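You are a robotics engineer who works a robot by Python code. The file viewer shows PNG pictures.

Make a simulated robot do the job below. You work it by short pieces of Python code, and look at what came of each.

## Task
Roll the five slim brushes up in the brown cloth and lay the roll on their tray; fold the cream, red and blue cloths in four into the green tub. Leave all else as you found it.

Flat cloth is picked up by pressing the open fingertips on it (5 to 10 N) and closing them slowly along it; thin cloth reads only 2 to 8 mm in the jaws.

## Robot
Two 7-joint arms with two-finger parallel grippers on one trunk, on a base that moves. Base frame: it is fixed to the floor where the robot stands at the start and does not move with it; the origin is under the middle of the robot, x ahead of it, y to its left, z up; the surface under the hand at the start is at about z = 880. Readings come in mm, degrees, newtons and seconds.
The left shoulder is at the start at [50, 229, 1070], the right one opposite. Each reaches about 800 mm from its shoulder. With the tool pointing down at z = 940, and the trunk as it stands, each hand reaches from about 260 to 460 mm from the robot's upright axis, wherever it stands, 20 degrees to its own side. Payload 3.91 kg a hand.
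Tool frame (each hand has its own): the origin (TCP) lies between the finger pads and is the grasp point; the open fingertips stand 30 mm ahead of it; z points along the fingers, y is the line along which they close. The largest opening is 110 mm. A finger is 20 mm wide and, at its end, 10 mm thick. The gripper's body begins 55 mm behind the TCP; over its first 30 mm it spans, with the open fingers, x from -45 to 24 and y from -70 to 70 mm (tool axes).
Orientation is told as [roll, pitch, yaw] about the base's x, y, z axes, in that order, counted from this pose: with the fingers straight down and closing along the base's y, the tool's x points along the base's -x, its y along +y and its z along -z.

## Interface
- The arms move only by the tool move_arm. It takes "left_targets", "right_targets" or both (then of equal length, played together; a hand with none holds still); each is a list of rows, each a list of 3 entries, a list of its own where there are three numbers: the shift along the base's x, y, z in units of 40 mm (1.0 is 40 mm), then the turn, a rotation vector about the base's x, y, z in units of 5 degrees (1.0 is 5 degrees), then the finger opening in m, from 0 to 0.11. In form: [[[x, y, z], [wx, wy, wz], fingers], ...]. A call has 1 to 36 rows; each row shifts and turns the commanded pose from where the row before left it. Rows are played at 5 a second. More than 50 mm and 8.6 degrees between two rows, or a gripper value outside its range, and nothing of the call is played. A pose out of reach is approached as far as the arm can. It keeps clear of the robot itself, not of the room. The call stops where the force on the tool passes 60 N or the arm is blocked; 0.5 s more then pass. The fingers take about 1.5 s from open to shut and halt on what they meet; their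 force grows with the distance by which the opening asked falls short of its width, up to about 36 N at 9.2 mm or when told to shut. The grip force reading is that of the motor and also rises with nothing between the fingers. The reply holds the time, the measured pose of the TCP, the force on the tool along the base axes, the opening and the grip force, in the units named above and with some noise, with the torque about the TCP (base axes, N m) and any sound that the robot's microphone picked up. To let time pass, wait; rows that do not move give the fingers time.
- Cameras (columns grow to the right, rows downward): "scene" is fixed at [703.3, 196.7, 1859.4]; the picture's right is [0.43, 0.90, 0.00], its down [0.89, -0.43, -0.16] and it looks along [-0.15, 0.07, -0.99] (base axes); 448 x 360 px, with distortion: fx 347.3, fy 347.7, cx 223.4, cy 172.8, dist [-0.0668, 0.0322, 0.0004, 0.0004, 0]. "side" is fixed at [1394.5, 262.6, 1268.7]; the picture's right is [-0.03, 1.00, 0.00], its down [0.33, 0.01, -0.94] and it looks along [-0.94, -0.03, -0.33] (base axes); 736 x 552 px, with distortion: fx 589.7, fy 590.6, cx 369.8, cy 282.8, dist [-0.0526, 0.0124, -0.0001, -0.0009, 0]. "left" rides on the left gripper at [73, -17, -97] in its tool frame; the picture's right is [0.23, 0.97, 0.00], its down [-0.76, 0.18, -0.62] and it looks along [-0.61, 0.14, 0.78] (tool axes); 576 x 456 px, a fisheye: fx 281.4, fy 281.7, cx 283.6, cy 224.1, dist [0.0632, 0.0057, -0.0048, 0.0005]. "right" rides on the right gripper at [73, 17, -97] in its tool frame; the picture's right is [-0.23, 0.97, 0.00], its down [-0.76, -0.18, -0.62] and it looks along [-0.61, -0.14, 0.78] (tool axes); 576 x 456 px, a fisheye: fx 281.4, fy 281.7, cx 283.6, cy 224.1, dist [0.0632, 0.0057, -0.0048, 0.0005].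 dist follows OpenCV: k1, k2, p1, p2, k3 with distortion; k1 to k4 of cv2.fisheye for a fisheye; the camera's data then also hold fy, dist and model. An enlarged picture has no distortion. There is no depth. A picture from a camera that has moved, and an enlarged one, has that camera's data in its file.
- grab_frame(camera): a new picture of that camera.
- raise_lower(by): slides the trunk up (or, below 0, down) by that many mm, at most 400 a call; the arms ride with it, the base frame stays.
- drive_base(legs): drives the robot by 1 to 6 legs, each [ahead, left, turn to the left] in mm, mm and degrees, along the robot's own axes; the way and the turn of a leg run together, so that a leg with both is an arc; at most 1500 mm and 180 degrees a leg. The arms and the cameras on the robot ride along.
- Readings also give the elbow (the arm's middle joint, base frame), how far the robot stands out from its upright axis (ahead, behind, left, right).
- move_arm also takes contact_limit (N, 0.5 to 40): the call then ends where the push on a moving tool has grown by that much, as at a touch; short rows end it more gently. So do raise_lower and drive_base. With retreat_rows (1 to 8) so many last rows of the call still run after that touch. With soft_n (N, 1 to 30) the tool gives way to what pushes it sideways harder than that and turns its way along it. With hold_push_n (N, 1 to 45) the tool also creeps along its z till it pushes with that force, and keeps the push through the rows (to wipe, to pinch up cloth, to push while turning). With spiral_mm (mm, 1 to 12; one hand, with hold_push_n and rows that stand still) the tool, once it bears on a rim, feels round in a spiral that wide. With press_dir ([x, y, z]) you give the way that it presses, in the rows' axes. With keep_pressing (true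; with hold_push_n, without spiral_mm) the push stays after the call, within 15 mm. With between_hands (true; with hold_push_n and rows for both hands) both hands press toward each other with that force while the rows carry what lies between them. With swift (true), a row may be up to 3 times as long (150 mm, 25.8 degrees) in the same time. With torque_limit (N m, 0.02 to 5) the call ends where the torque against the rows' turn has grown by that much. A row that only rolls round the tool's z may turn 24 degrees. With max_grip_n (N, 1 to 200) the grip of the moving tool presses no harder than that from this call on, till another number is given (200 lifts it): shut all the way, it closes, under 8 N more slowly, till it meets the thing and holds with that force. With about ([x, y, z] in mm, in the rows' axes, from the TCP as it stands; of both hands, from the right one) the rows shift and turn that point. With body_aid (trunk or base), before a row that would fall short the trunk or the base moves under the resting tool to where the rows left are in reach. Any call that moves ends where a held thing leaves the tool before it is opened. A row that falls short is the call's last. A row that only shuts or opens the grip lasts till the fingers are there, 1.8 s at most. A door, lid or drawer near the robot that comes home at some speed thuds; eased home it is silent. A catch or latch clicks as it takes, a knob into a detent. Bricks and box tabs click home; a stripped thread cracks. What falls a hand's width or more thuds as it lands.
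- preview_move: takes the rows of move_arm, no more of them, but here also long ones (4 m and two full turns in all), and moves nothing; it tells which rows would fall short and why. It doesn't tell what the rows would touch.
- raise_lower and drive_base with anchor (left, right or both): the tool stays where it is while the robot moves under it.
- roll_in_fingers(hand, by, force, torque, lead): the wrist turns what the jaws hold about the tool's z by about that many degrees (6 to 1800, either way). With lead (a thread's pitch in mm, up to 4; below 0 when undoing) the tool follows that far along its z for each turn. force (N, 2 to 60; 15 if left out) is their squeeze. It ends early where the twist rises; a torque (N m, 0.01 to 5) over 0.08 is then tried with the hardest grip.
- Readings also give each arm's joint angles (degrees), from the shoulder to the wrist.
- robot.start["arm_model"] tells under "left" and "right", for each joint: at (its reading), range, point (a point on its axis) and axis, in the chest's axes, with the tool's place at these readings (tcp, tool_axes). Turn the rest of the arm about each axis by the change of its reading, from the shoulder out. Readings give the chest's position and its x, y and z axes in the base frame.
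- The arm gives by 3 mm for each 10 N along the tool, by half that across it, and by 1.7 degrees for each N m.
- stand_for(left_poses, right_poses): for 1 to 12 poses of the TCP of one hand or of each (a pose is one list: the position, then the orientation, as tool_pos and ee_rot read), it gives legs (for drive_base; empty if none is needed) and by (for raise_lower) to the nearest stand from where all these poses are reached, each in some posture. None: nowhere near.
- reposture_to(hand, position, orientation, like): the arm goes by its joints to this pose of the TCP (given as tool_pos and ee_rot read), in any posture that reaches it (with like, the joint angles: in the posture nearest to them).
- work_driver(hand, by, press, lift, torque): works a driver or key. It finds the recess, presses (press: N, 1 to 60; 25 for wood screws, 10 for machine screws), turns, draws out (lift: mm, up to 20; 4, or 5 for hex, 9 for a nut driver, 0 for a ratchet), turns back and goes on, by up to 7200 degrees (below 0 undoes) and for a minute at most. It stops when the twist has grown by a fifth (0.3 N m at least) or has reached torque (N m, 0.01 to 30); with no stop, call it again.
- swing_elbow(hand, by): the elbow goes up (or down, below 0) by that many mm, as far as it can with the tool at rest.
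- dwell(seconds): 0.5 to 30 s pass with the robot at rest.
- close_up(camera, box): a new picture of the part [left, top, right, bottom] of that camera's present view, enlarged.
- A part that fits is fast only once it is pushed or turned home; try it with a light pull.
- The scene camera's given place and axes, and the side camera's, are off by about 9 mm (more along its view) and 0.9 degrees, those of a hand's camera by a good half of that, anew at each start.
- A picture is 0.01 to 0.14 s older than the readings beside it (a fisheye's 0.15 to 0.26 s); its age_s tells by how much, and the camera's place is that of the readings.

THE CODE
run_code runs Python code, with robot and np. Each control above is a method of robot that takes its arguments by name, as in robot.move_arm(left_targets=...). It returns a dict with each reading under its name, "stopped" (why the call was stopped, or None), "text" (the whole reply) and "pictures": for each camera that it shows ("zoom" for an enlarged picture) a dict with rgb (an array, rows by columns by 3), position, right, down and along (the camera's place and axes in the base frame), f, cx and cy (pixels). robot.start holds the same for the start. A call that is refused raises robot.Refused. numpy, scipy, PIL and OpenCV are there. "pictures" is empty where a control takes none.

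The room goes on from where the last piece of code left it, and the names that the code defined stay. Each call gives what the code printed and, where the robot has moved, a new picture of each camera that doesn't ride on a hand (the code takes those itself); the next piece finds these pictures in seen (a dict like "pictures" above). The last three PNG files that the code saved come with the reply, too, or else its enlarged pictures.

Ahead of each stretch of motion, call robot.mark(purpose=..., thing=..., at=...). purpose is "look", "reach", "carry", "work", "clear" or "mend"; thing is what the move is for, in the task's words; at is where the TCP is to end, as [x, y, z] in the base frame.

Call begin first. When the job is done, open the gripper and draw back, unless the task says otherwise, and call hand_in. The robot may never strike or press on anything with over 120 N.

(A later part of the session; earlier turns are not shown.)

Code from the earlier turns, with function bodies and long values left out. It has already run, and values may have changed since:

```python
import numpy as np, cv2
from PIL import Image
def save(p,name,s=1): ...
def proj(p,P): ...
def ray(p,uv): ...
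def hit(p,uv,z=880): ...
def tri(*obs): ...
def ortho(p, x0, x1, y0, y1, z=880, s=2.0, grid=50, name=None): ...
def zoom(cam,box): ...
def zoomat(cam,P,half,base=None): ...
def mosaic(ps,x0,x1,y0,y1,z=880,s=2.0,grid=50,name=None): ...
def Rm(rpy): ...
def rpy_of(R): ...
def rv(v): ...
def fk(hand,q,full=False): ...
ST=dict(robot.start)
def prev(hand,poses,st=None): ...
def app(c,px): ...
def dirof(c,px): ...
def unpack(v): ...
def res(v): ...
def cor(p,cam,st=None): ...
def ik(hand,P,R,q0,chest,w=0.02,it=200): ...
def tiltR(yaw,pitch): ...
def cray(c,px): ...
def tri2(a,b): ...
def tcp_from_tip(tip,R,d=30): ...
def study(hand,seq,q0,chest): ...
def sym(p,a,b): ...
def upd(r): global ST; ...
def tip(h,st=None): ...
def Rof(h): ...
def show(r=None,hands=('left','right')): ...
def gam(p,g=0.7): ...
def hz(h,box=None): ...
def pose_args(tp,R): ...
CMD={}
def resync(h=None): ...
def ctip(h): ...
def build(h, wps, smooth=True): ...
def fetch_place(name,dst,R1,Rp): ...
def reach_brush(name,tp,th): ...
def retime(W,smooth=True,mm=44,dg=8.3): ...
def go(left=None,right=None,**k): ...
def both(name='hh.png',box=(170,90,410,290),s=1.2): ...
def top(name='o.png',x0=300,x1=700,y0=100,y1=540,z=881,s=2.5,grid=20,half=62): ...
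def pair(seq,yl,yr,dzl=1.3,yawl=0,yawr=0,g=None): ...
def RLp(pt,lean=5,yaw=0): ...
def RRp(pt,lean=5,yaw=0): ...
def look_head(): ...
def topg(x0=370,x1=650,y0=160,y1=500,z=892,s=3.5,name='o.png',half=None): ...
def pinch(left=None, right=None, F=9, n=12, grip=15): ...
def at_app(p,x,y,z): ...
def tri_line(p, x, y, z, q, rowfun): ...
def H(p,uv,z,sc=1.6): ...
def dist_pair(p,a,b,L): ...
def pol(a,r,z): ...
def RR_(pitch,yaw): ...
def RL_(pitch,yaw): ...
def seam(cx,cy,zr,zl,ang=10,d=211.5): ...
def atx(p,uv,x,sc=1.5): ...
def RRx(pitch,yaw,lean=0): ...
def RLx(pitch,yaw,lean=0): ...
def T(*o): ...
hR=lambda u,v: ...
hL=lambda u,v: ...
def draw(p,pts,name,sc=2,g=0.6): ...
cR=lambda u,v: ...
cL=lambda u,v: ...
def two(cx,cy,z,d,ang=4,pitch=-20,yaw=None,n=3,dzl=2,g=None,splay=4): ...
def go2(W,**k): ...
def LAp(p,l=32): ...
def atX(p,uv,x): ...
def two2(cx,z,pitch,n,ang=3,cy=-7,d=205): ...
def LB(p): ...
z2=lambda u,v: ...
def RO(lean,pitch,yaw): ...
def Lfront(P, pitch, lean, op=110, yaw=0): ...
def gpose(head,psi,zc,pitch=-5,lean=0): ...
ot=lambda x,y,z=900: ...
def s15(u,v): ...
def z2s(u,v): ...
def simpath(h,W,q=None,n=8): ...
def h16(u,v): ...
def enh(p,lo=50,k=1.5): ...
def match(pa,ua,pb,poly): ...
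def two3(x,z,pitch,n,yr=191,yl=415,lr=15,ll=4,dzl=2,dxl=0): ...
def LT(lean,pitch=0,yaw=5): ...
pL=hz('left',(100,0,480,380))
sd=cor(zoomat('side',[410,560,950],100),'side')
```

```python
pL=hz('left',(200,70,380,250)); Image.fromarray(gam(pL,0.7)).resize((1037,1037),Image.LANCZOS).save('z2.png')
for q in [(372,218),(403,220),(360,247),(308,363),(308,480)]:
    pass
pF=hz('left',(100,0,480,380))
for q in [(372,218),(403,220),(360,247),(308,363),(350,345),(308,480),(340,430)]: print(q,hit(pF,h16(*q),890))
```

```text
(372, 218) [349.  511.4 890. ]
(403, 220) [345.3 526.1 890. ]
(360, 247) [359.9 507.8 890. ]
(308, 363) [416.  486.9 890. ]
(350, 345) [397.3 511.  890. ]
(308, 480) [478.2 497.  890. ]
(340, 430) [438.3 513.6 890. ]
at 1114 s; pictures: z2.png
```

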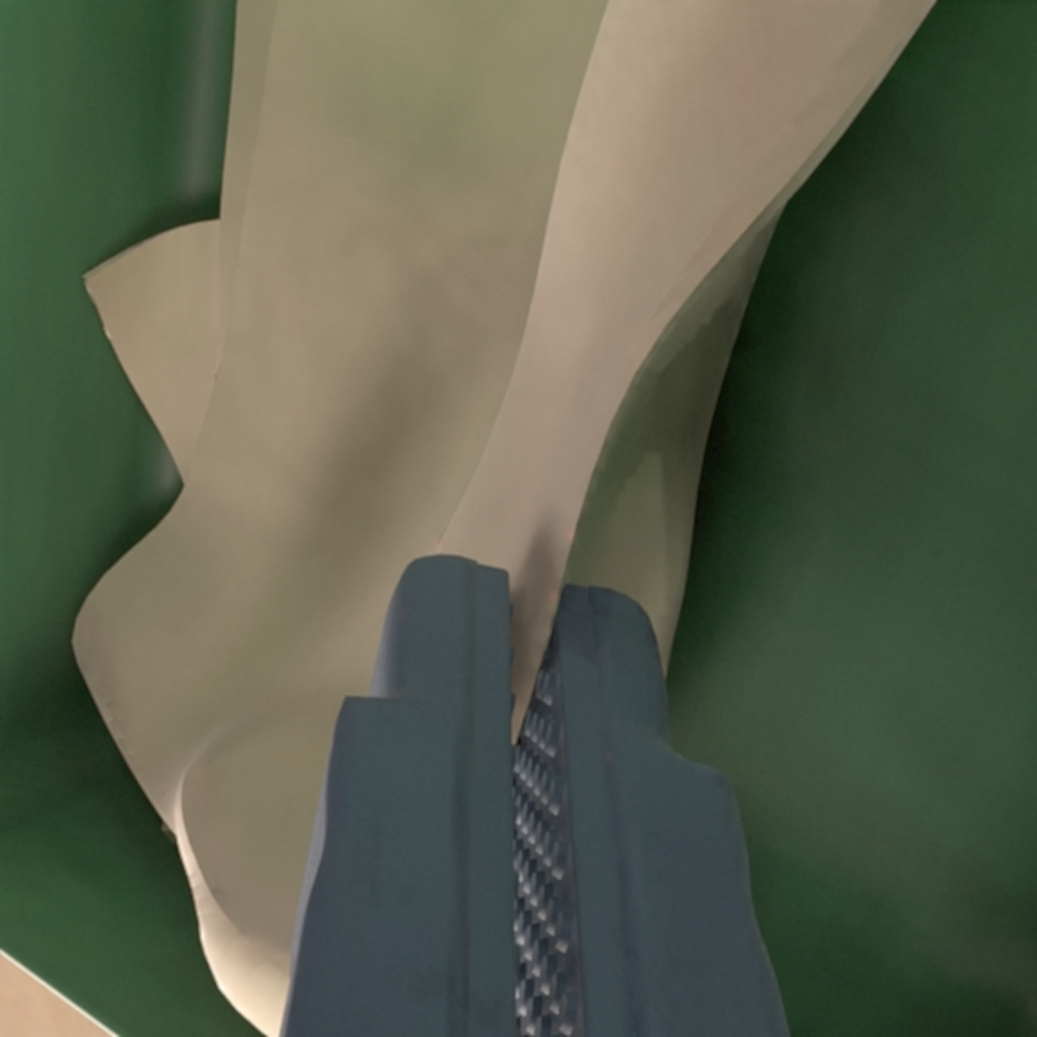

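```python
robot.mark(purpose='carry',thing='cream cloth into green tub',at=[400,655,945])
r=go(left=[([402,632,932],LT(33),0,3),([400,643,917],LT(25),0,3)],contact_limit=6)
pL=hz('left',(100,0,480,380)); Image.fromarray(gam(pL,0.7)).resize((922,922),Image.LANCZOS).save('z2.png')
pT=topg(290,520,460,720,890,3.5,name='o.png')
```

```text
t 1116.2 stopped: None {}
  left tip [399.4 643.5 914.2] rot [-25.1, 0.0, 4.7] F [-1.7, 2.0, 0.0] gap 2.9 grip 18.2 q [ 52  85 -78 106 106 -56  14]
at 1116 s; pictures: scene, side, z2.png, o.png
```

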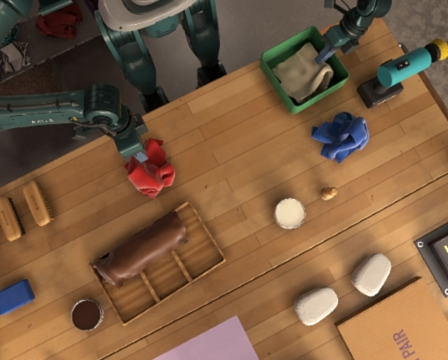

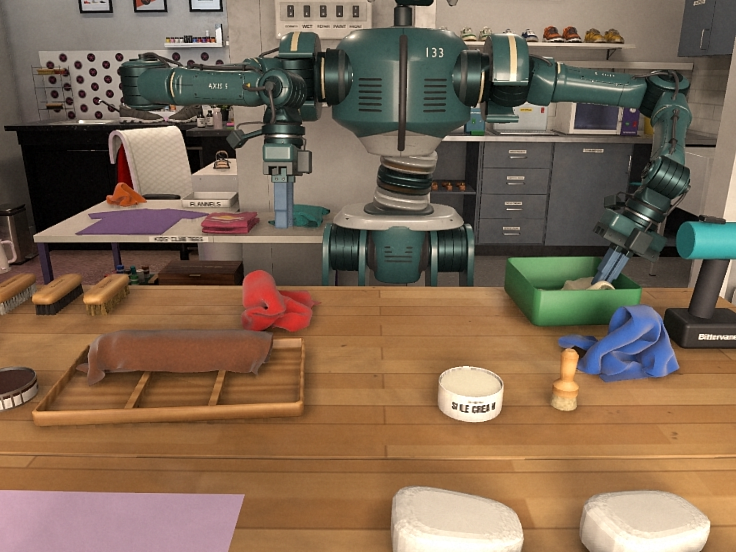

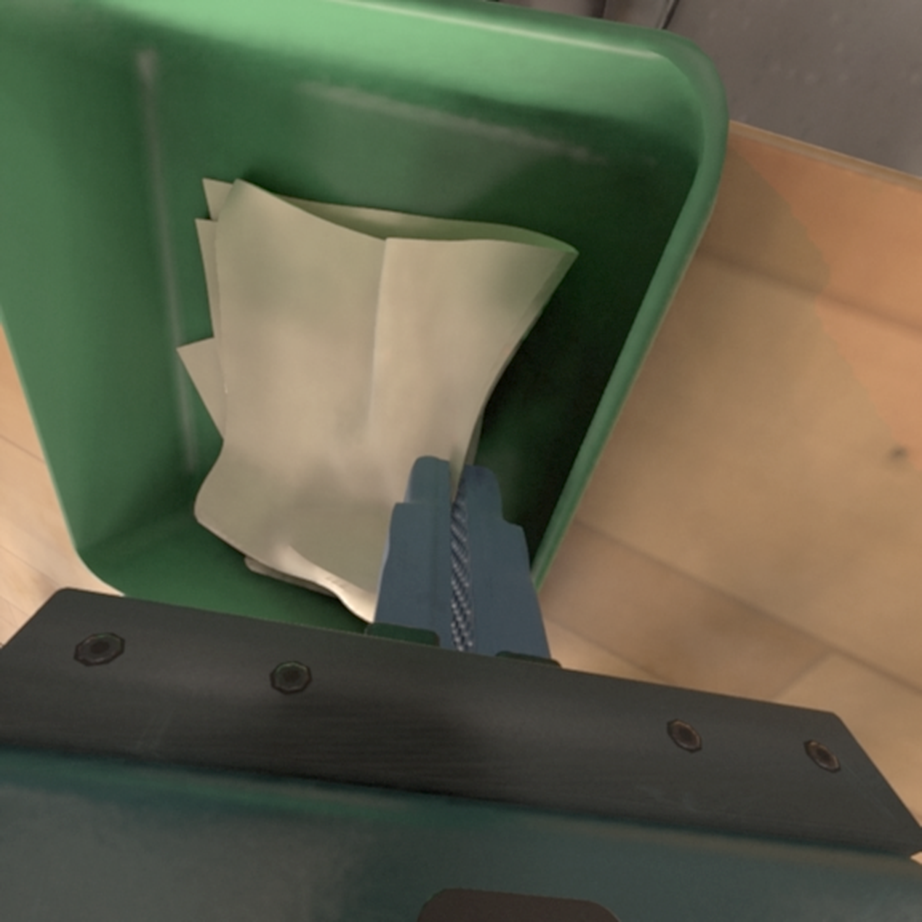

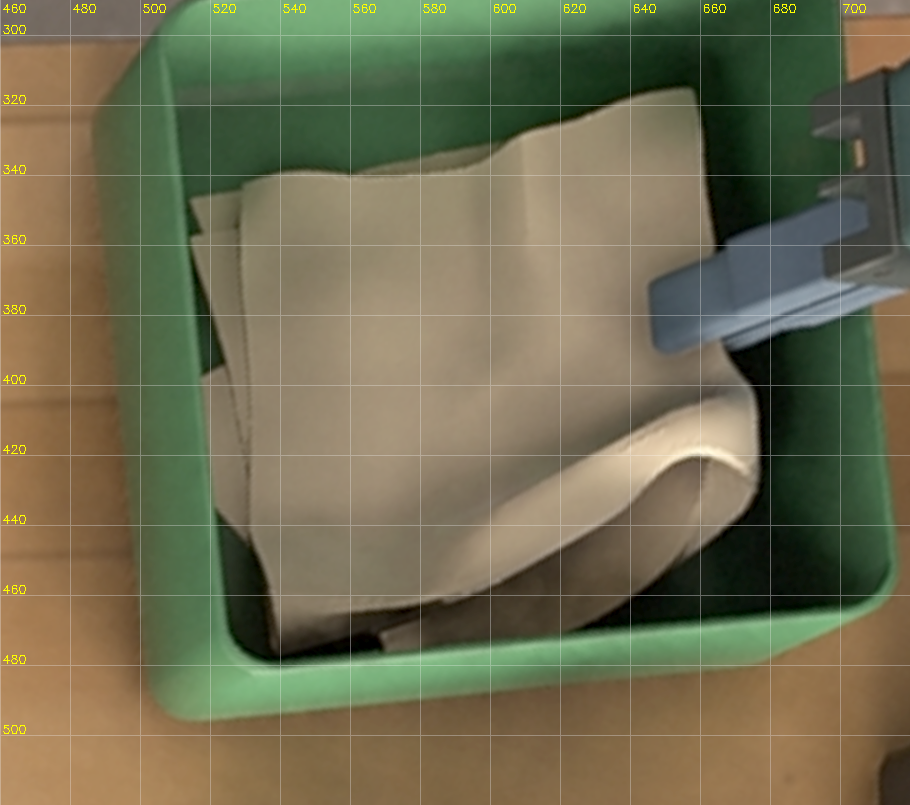

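```python
def LY(yaw,pitch=0,lean=0): return rv([0,0,5])@rv([0,pitch,0])@rv([-lean,0,0])@Rm([0,0,yaw])
robot.mark(purpose='mend',thing='cream cloth',at=[460,603,1125])
r=go(left=[([403,605,985],LT(12),0,4),([415,595,1065],LY(15),0,4),([460,598,1095],LY(90,0,6),0,9)],
     right=[([450,170,1050],RRx(-8,0,15),44,4),([452,280,1065],RRx(-4,2,40),48,4),([455,455,1075],RRx(0,5,72),50,9)])
print(ST['left_elbow'],ST['right_elbow'])
sd=cor(zoomat('side',[460,560,1040],110),'side'); save(sd,'z1.png',1.5)
pR,pL=both(box=(130,20,450,340),s=1.0)
```

```text
t 1120.9 stopped: None {}
  left tip [ 459.   598.  1091.1] rot [0.2, 6.5, 94.8] F [-1.2, 1.7, -0.2] gap 2.9 grip 17.6 q [ 80  67 -69 109  94 -97 137]
  right tip [ 454.9  455.2 1076.6] rot [-0.5, -72.1, 95.4] F [0.0, 0.3, 0.1] gap 49.1 grip 0.1 q [ 57  19 -71  93 106 -38 -50]
[224.9, 794.9, 1249.1] [340.3, -23.1, 1107.9]
at 1122 s; pictures: scene, side, z1.png, hh.png
```

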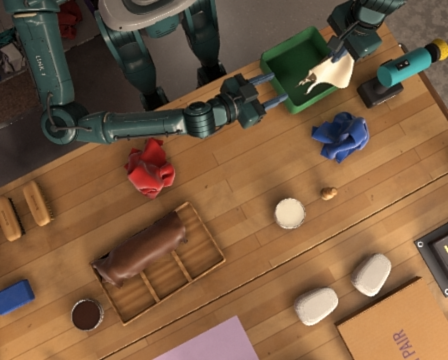

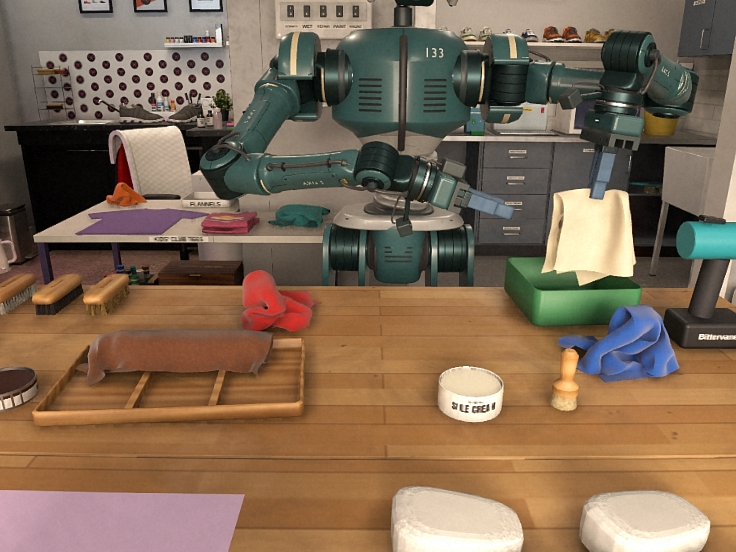

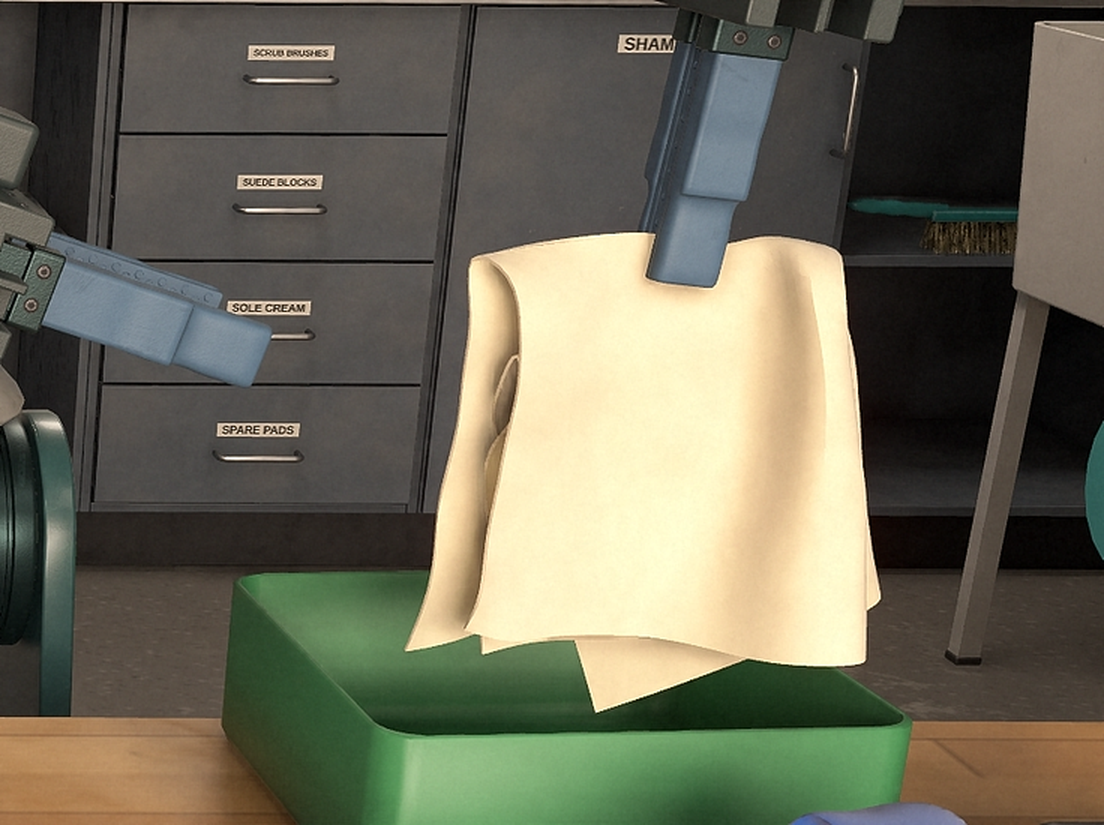

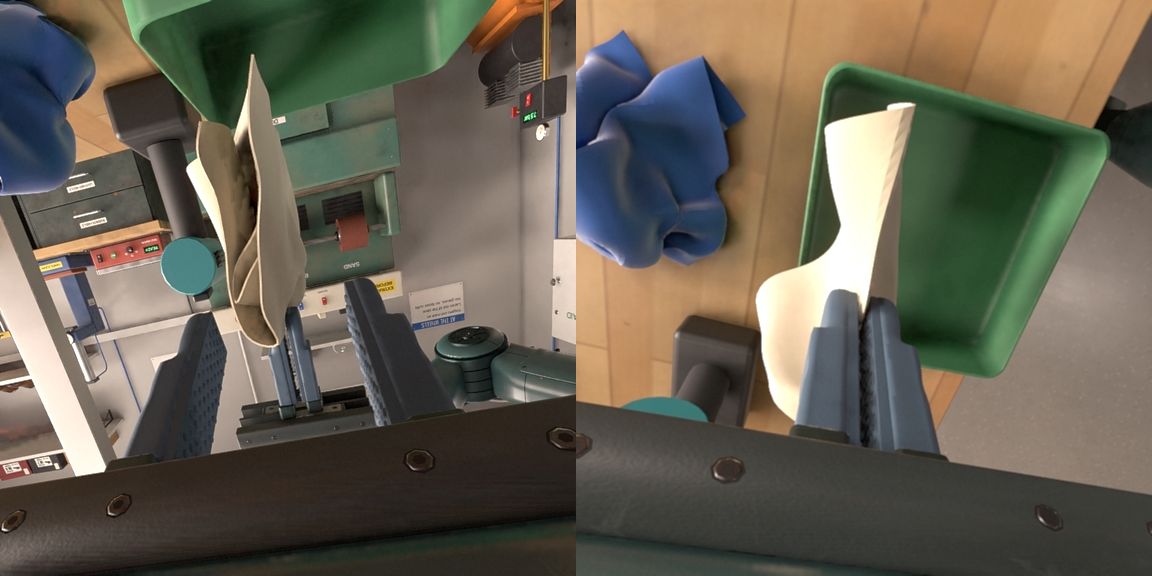

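```python
pR=hz('right',(190,40,370,220)); Image.fromarray(gam(pR,0.6)).resize((1037,1037),Image.LANCZOS).save('z2.png')
sd=cor(zoomat('side',[465,545,1040],60),'side'); save(sd,'z1.png',1.5)
```

```text
at 1122 s; pictures: z2.png, z1.png
```

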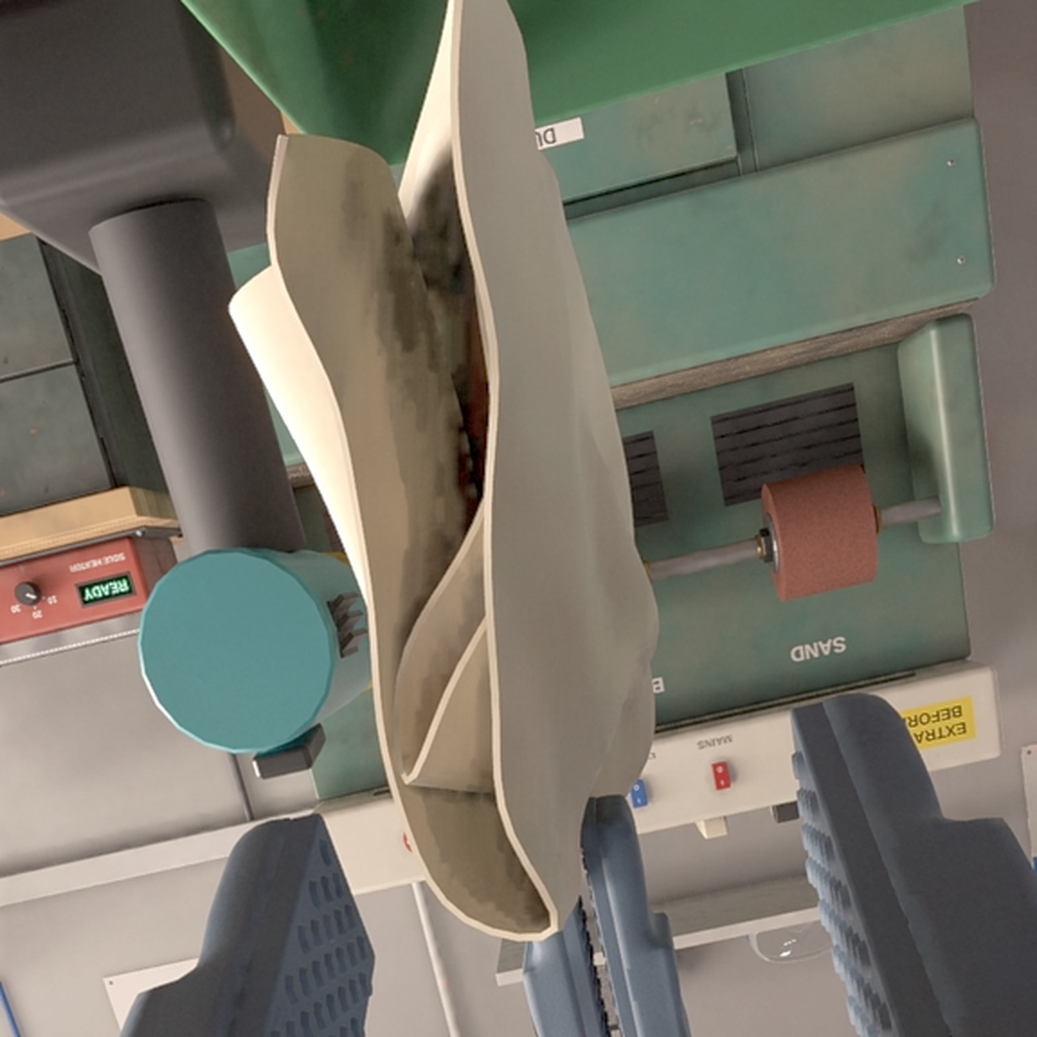

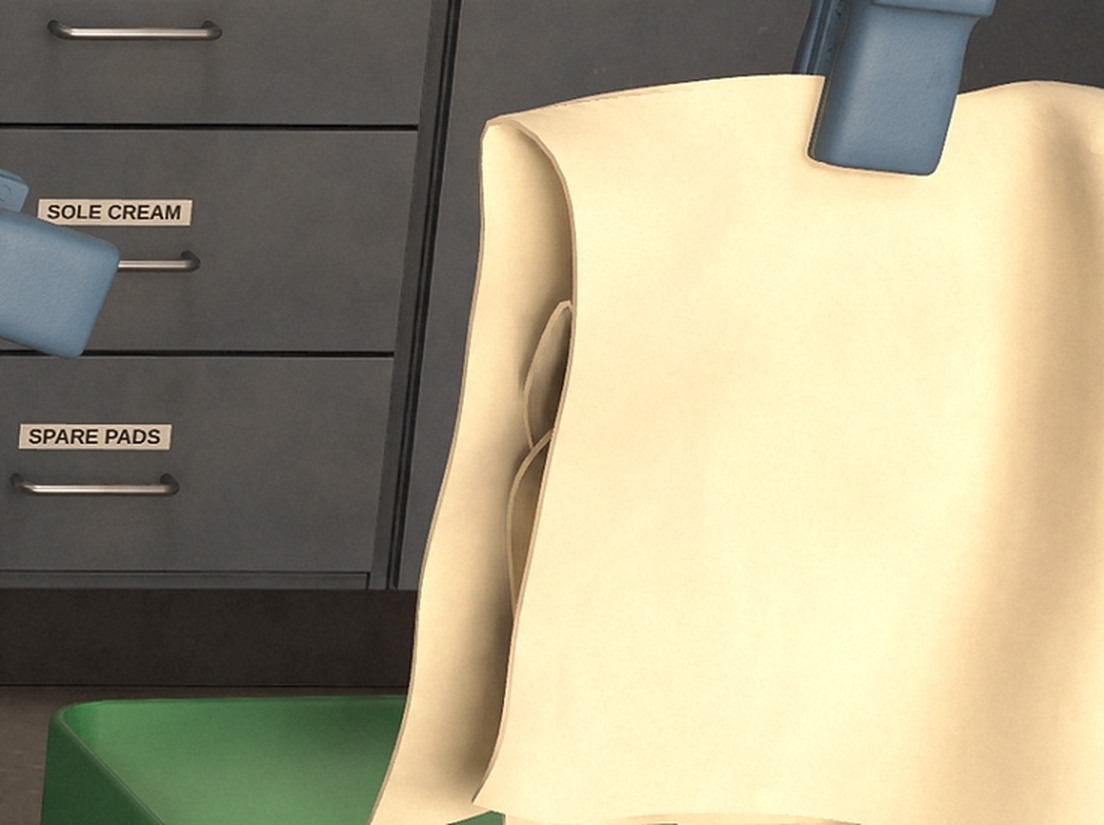

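```python
robot.mark(purpose='mend',thing='cream cloth corner',at=[462,365,1090])
r=go(left=[([465,570,1160],LY(88,0,8),0,4),([470,505,1215],LY(82,0,10),0,5)],
     right=[([455,415,1085],RRx(0,2,82),40,4),([460,372,1092],RRx(0,-2,90),26,5)])
print(ST['left_elbow'],ST['right_elbow'])
robot.dwell(seconds=1.0)
sd=cor(zoomat('side',[465,450,1130],80),'side'); save(sd,'z1.png',1.5)
pR=hz('right',(170,70,410,310)); Image.fromarray(gam(pR,0.7)).resize((922,922),Image.LANCZOS).save('z2.png')
```

```text
t 1124.0 stopped: None {}
  left tip [ 469.3  505.1 1211.5] rot [-1.1, 10.2, 86.7] F [-1.1, 1.9, -0.1] gap 2.9 grip 17.4 q [  99   52  -72  102  108 -104  143]
  right tip [ 459.9  372.  1093.5] rot [-51.7, -89.8, 139.5] F [0.6, 0.0, 0.0] gap 25.7 grip 0.1 q [ 36  29 -54 101 122 -36 -73]
[290.8, 747.8, 1306.0] [261.0, -77.2, 1049.0]
at 1125 s; pictures: scene, side, z1.png, z2.png
```

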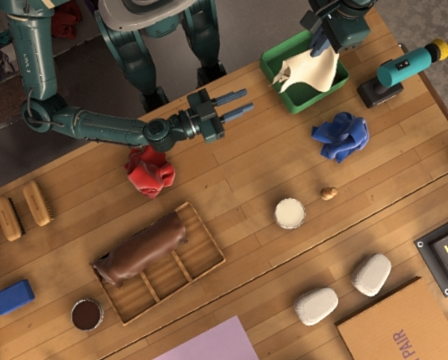

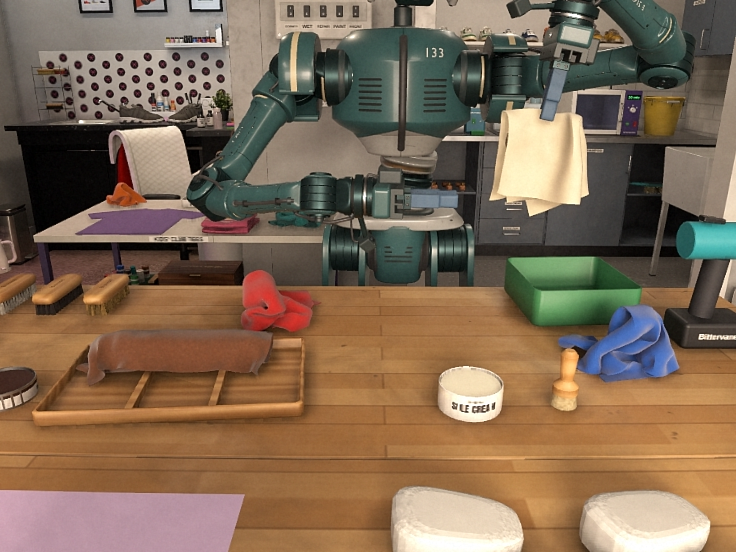

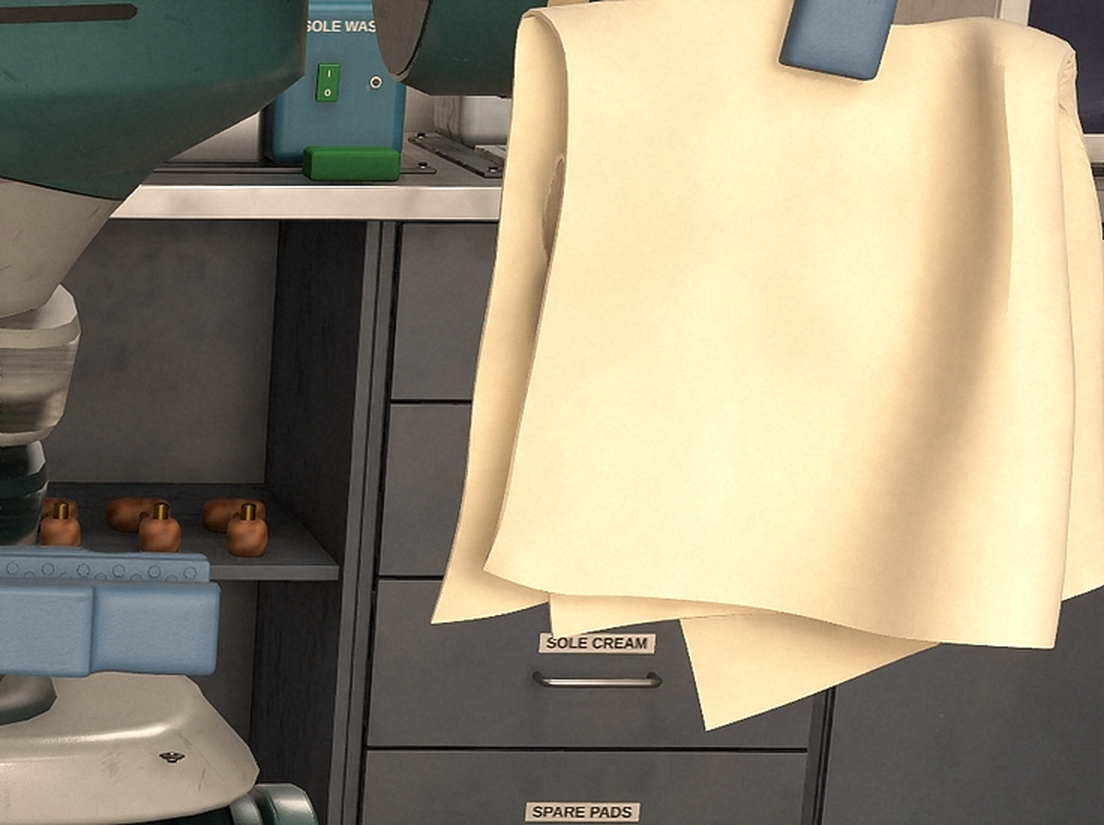

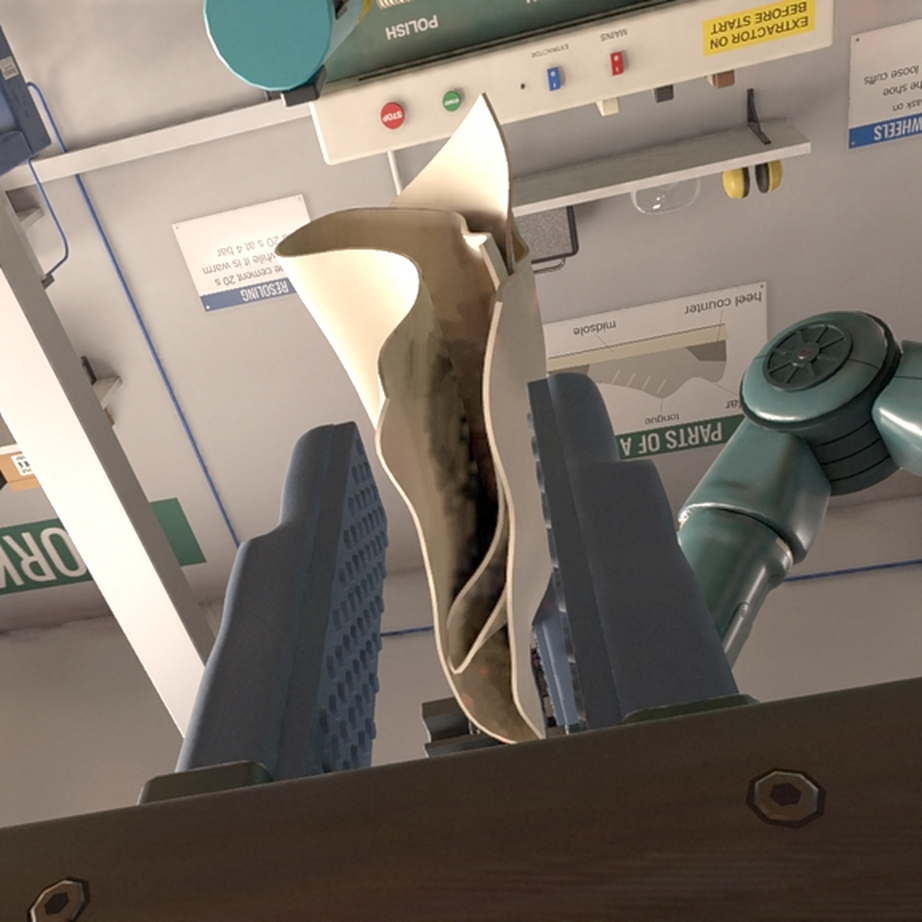

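```python
print('far',T((sd,s15(485,570)),(pR,h16(385,398))))
print('near',T((sd,s15(432,623)),(pR,h16(498,290))))
print('inner near',T((sd,s15(553,637)),(pR,h16(482,245))))
botF=np.array([(385,398),(380,360),(392,330),(412,305),(420,280),(410,258)])/1.6
for q in [(520,587),(560,594),(620,595),(700,602)]: print('bot',q,match(sd,s15(*q),pR,botF))
edF=np.array([(385,398),(377,440),(388,475),(410,505),(425,560),(440,650)])/1.6
for q in [(498,530),(510,470),(525,400)]: print('edge',q,match(sd,s15(*q),pR,edF))
print('finger',T((sd,s15(219,630)),(pR,h16(370,480))),tip('right'))
```

```text
far (array([ 479.2,  431.2, 1101. ]), [1.0, 1.0])
near (array([ 450.1,  425.4, 1081.7]), [0.1, 0.1])
inner near (array([ 453. ,  453.2, 1080.3]), [1.0, 1.0])
bot (520, 587) (array([ 479.1,  439.8, 1096.3]), 0.1, array([381., 358.]))
bot (560, 594) (array([ 476.2,  449.7, 1094.1]), 0.0, array([393., 328.]))
bot (620, 595) (array([ 471.4,  464.4, 1093.2]), 0.0, array([415., 296.]))
bot (700, 602) (array([ 472.2,  482.7, 1091.9]), 0.1, array([414., 266.]))
edge (498, 530) (array([ 482.6,  433.2, 1109.9]), 0.0, array([379., 428.]))
edge (510, 470) (array([ 484. ,  434.6, 1123.7]), 0.0, array([390., 477.]))
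edge (525, 400) (array([ 481.7,  437.3, 1138.9]), 0.2, array([414., 521.]))
finger (array([ 473.9,  371.7, 1085.8]), [1.5, 1.5]) [ 459.9  372.  1093.5]
at 1125 s; pictures: none, as the robot has not moved
```

```python
robot.mark(purpose='mend',thing='cream cloth corner',at=[478,430,1114])
r=go(right=[([480,415,1113],RRx(0,2,90),21,3),([478.5,460,1114],RRx(0,3,90),20,3)],quiet=True)
r=go(right=[(None,None,0,1)])
sd=cor(zoomat('side',[465,450,1130],80),'side'); save(sd,'z1.png',1.2)
pR=hz('right',(170,70,410,310)); Image.fromarray(gam(pR,0.7)).resize((922,922),Image.LANCZOS).save('z2.png')
```

```text
t 1127.7 stopped: None {}
  right tip [ 478.7  459.7 1115.9] rot [-111.0, -89.8, -156.0] F [0.6, 0.2, 0.3] gap 1.9 grip 35.5 q [ 46  14 -58  87 120 -38 -71]
at 1128 s; pictures: scene, side, z1.png, z2.png
```

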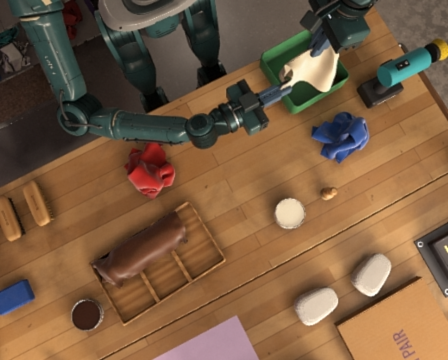

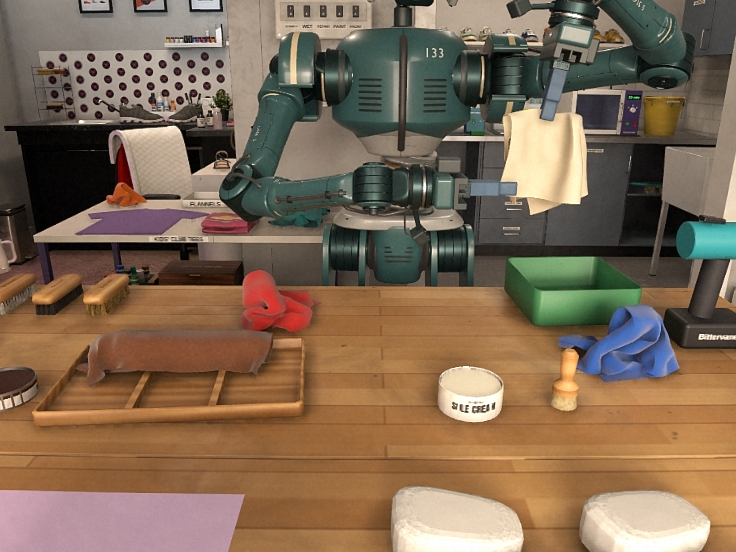

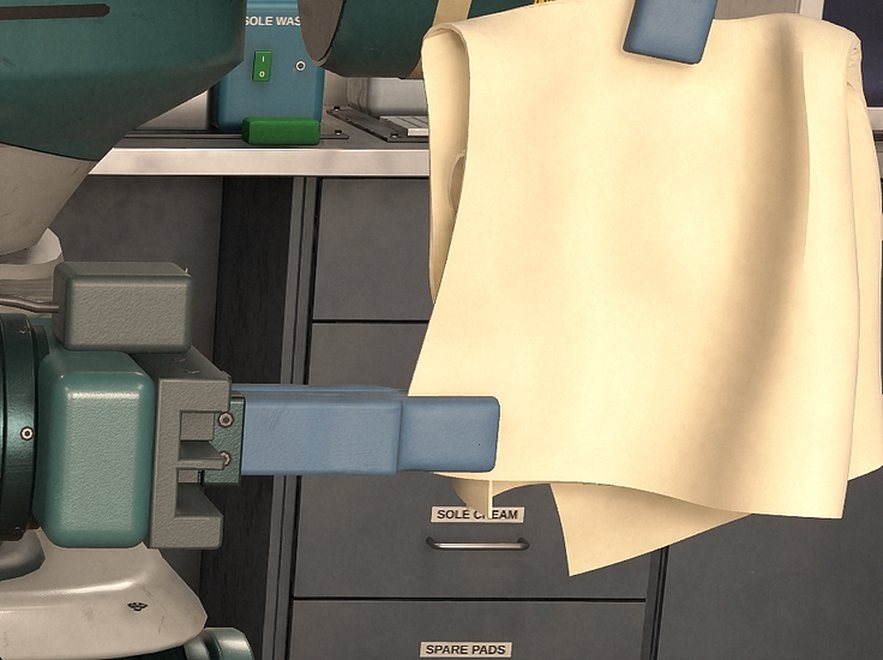

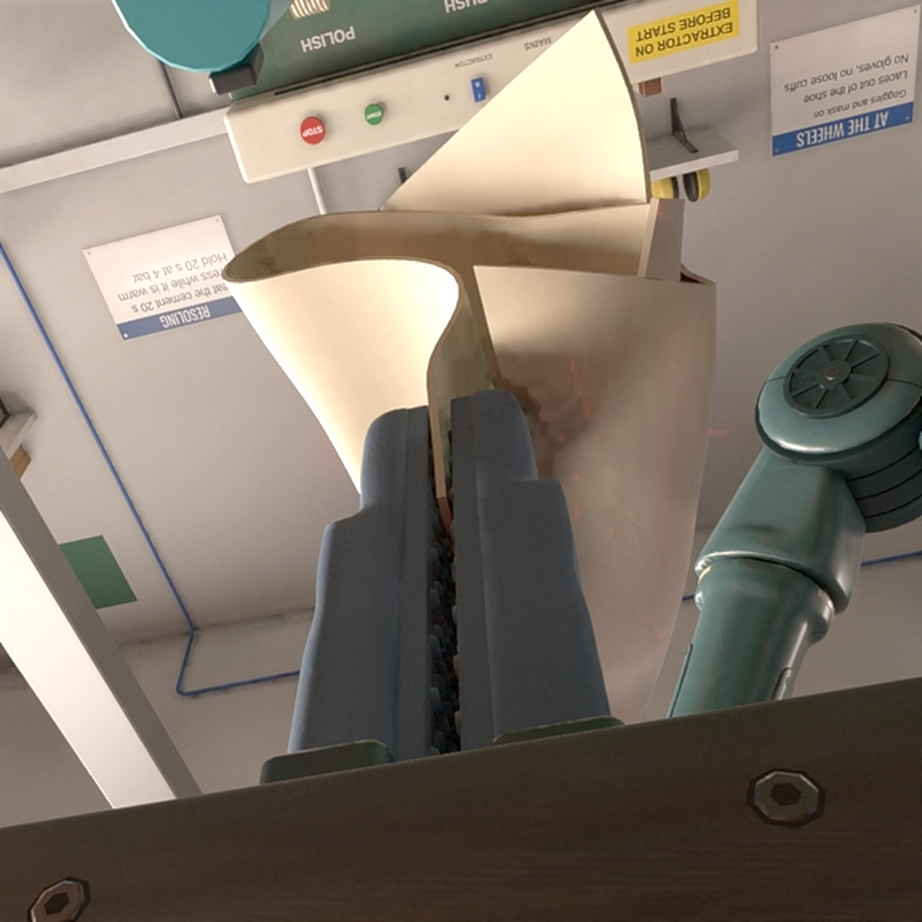

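```python
robot.mark(purpose='mend',thing='cream cloth',at=[485,232,1340])
r=go(left=[([468,425,1265],LY(25,-8,12),0,8)],right=[([500,340,1200],RRx(0,0,68),0,8)],quiet=True)
r=go(left=[(None,None,30,1),([475,445,1268],LY(0,-8,18),36,3),([490,450,1230],rv([-45,0,0])@RR_(-8,-55),36,6),([495,410,1165],RLx(0,0,82),36,6)],
     right=[(None,None,0,1),([497,305,1245],RRx(-4,0,55),0,3),([490,245,1312],RRx(-12,0,28),0,6),(None,None,0,6)])
print(ST['left_elbow'],ST['right_elbow'])
robot.dwell(seconds=1.5)
sd=cor(zoomat('side',[490,300,1140],170),'side'); save(sd,'z1.png',1.5)
pL=hz('left'); save(pL,'z2.png',1.6)
pS=cor(zoomat('scene',[500,270,1150],50),'scene'); save(pS,'o.png',2)
```

```text
t 1135.9 stopped: None {}
  left tip [ 494.3  410.5 1161.6] rot [0.7, -81.9, -90.5] F [-2.4, 2.3, 0.3] gap 35.9 grip 0.1 q [ 40  53 -37  98 138 -64 -71]
  right tip [ 490.   244.4 1314.1] rot [-13.7, -27.2, 96.4] F [0.1, -0.2, -0.3] gap 1.9 grip 35.9 q [107  34 -69  96 109 -88 -24]
[228.0, 756.1, 1128.0] [336.9, -100.9, 1354.1]
at 1139 s; pictures: scene, side, z1.png, z2.png, o.png
```

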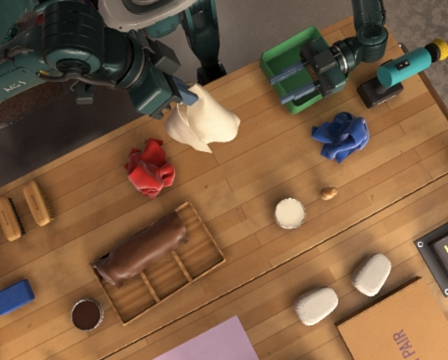

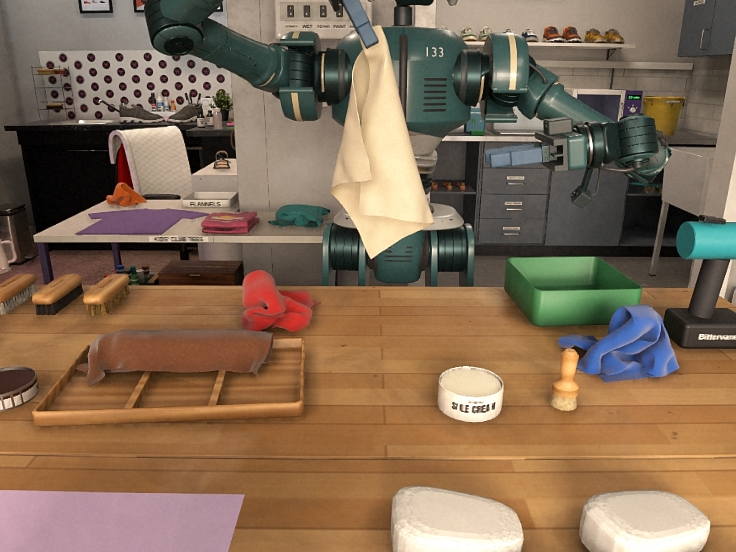

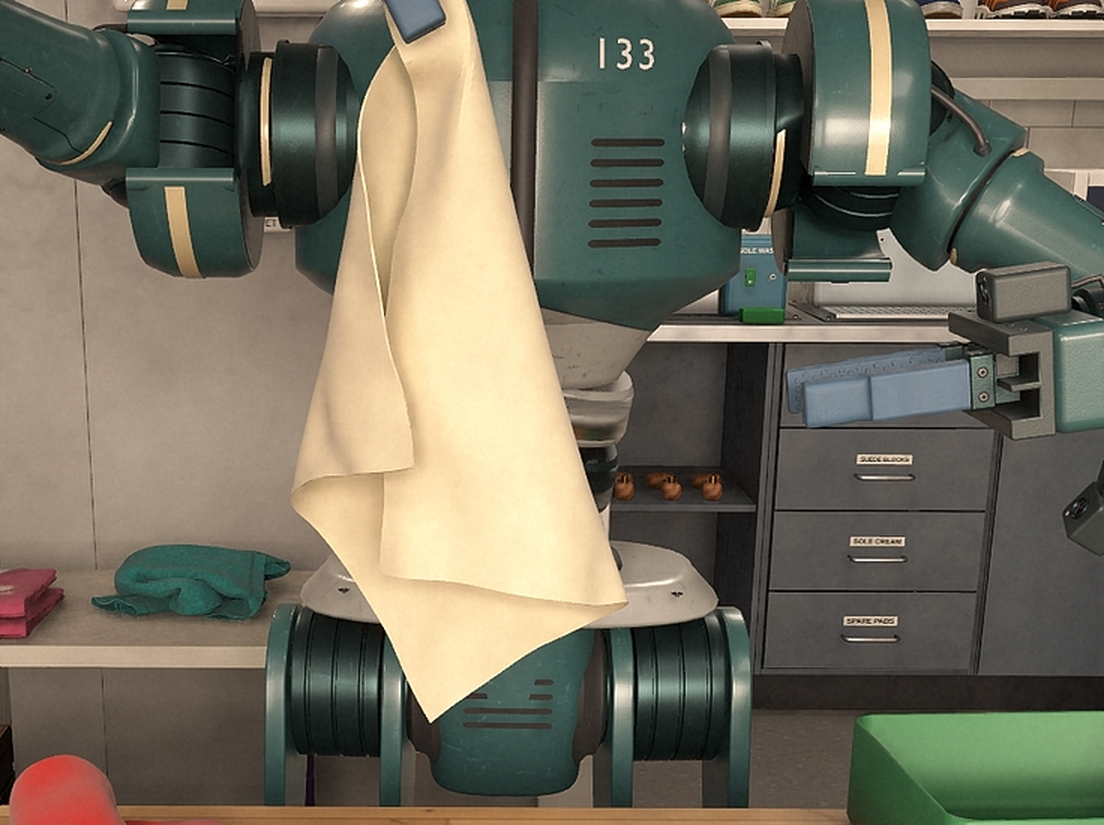

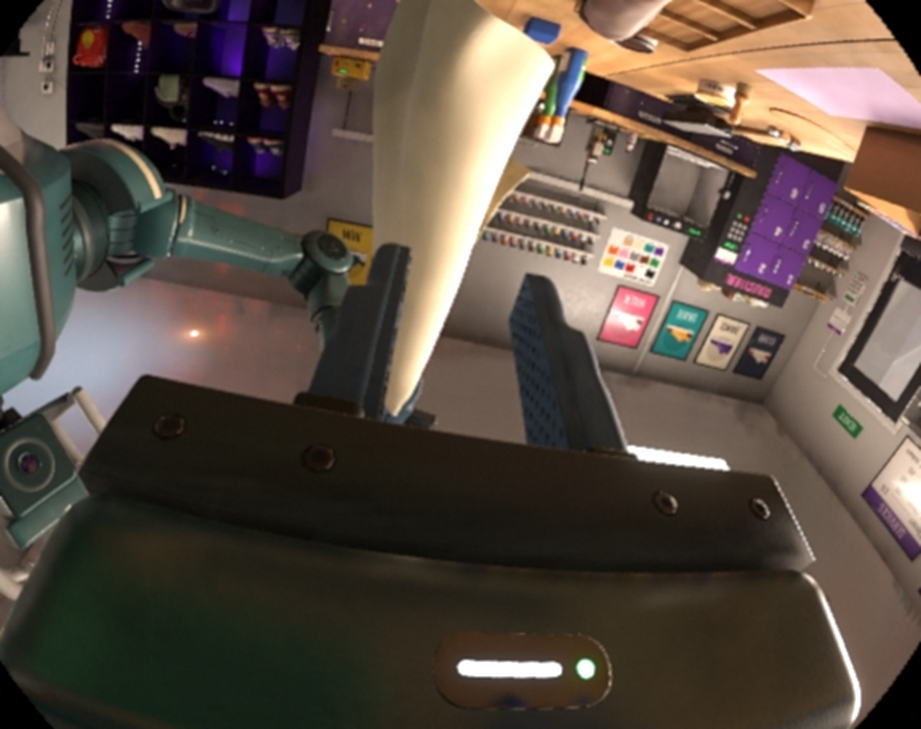

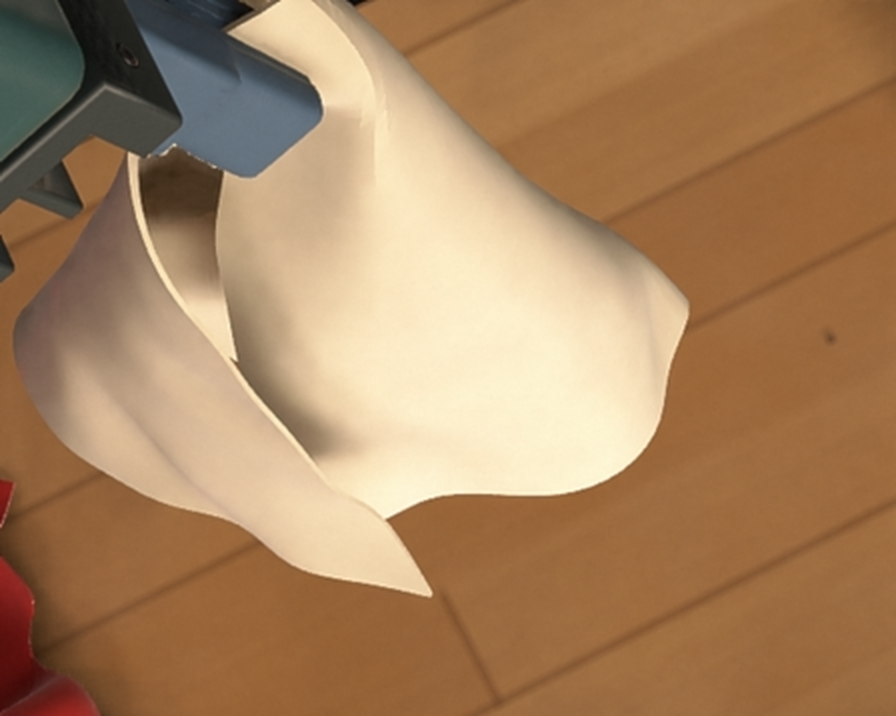

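```python
Cc=T((sd,s15(381,575)),(pS,z2s(237,360))); print('C',Cc)
print('outer',T((sd,s15(413,467)),(pS,z2s(431,596))))
print('fold',T((sd,s15(627,604)),(pS,z2s(689,310))))
Rn=rv([0,0,-130])@RRx(8,0,28); print(Rn[:,2])
c=np.array([490,245,0]); print(rv([0,0,-130])@(Cc[0]-c)+c)
q=simpath('right',[([490,245,1312],rv([0,0,-65])@RRx(-2,0,28)),([490,245,1312],Rn)])
q=simpath('left',[([430,330,1110],RLx(0,45,88)),([480,275,1100],RLx(0,45,90))])
```

```text
C (array([ 452.9,  217.5, 1058. ]), [2.9, 2.9])
outer (array([ 547.7,  235. , 1129.2]), [0.8, 0.8])
fold (array([ 490.6,  336.3, 1053.3]), [0.9, 0.9])
[ 0.6 -0.3 -0.7]
[ 492.8  291.1 1058. ]
[ 490  245 1312] [120.  34. -81. 114.  88. -82.  58.] 0.0 0.0 elbow [ 316.  -99. 1404.]
[ 490  245 1312] [ 139.    9. -103.   97.   98.  -98.  122.] 0.0 0.0 elbow [ 294.   28. 1496.]
[ 430  330 1110] [-17.  18. -17. 133.  75. -21. -58.] 0.0 0.0 elbow [ 18. 605. 978.]
[ 480  275 1100] [ -0.  19. -32. 120.  59.  -8. -41.] 0.0 0.0 elbow [101. 606. 970.]
at 1139 s; pictures: none, as the robot has not moved
```

```python
robot.mark(purpose='mend',thing='cream cloth second corner',at=[435,385,1095])
r=go(right=[([490,245,1318],rv([0,0,-62])@RRx(-3,0,28),0,9),([490,245,1322],rv([0,0,-125])@RRx(5,0,28),0,9)],
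     left=[([475,400,1135],RLx(0,15,80),32,9),([452,362,1092],RLx(0,35,80),28,9)])
print(ST['left_elbow'],ST['right_elbow'])
robot.dwell(seconds=1.5)
sd=cor(zoomat('side',[490,290,1130],170),'side'); save(sd,'z1.png',1.5)
pL=hz('left',(130,20,450,340)); Image.fromarray(gam(pL,0.7)).resize((922,922),Image.LANCZOS).save('z2.png')
pS=cor(zoomat('scene',[490,270,1100],50),'scene'); save(pS,'o.png',2)
```

```text
t 1143.2 stopped: None {}
  left tip [ 450.9  362.2 1088.6] rot [1.6, -79.7, -56.3] F [-1.9, 1.9, -0.2] gap 29.8 grip 0.0 q [  76   68 -109  133  125   17  -58]
  right tip [ 490.3  244.8 1324.3] rot [5.8, -27.8, -37.7] F [0.2, -0.4, -0.8] gap 1.9 grip 36.3 q [ 131   13  -93   91  102 -102  110]
[214.2, 798.0, 1228.0] [315.9, 6.1, 1469.0]
at 1146 s; pictures: scene, side, z1.png, z2.png, o.png
```

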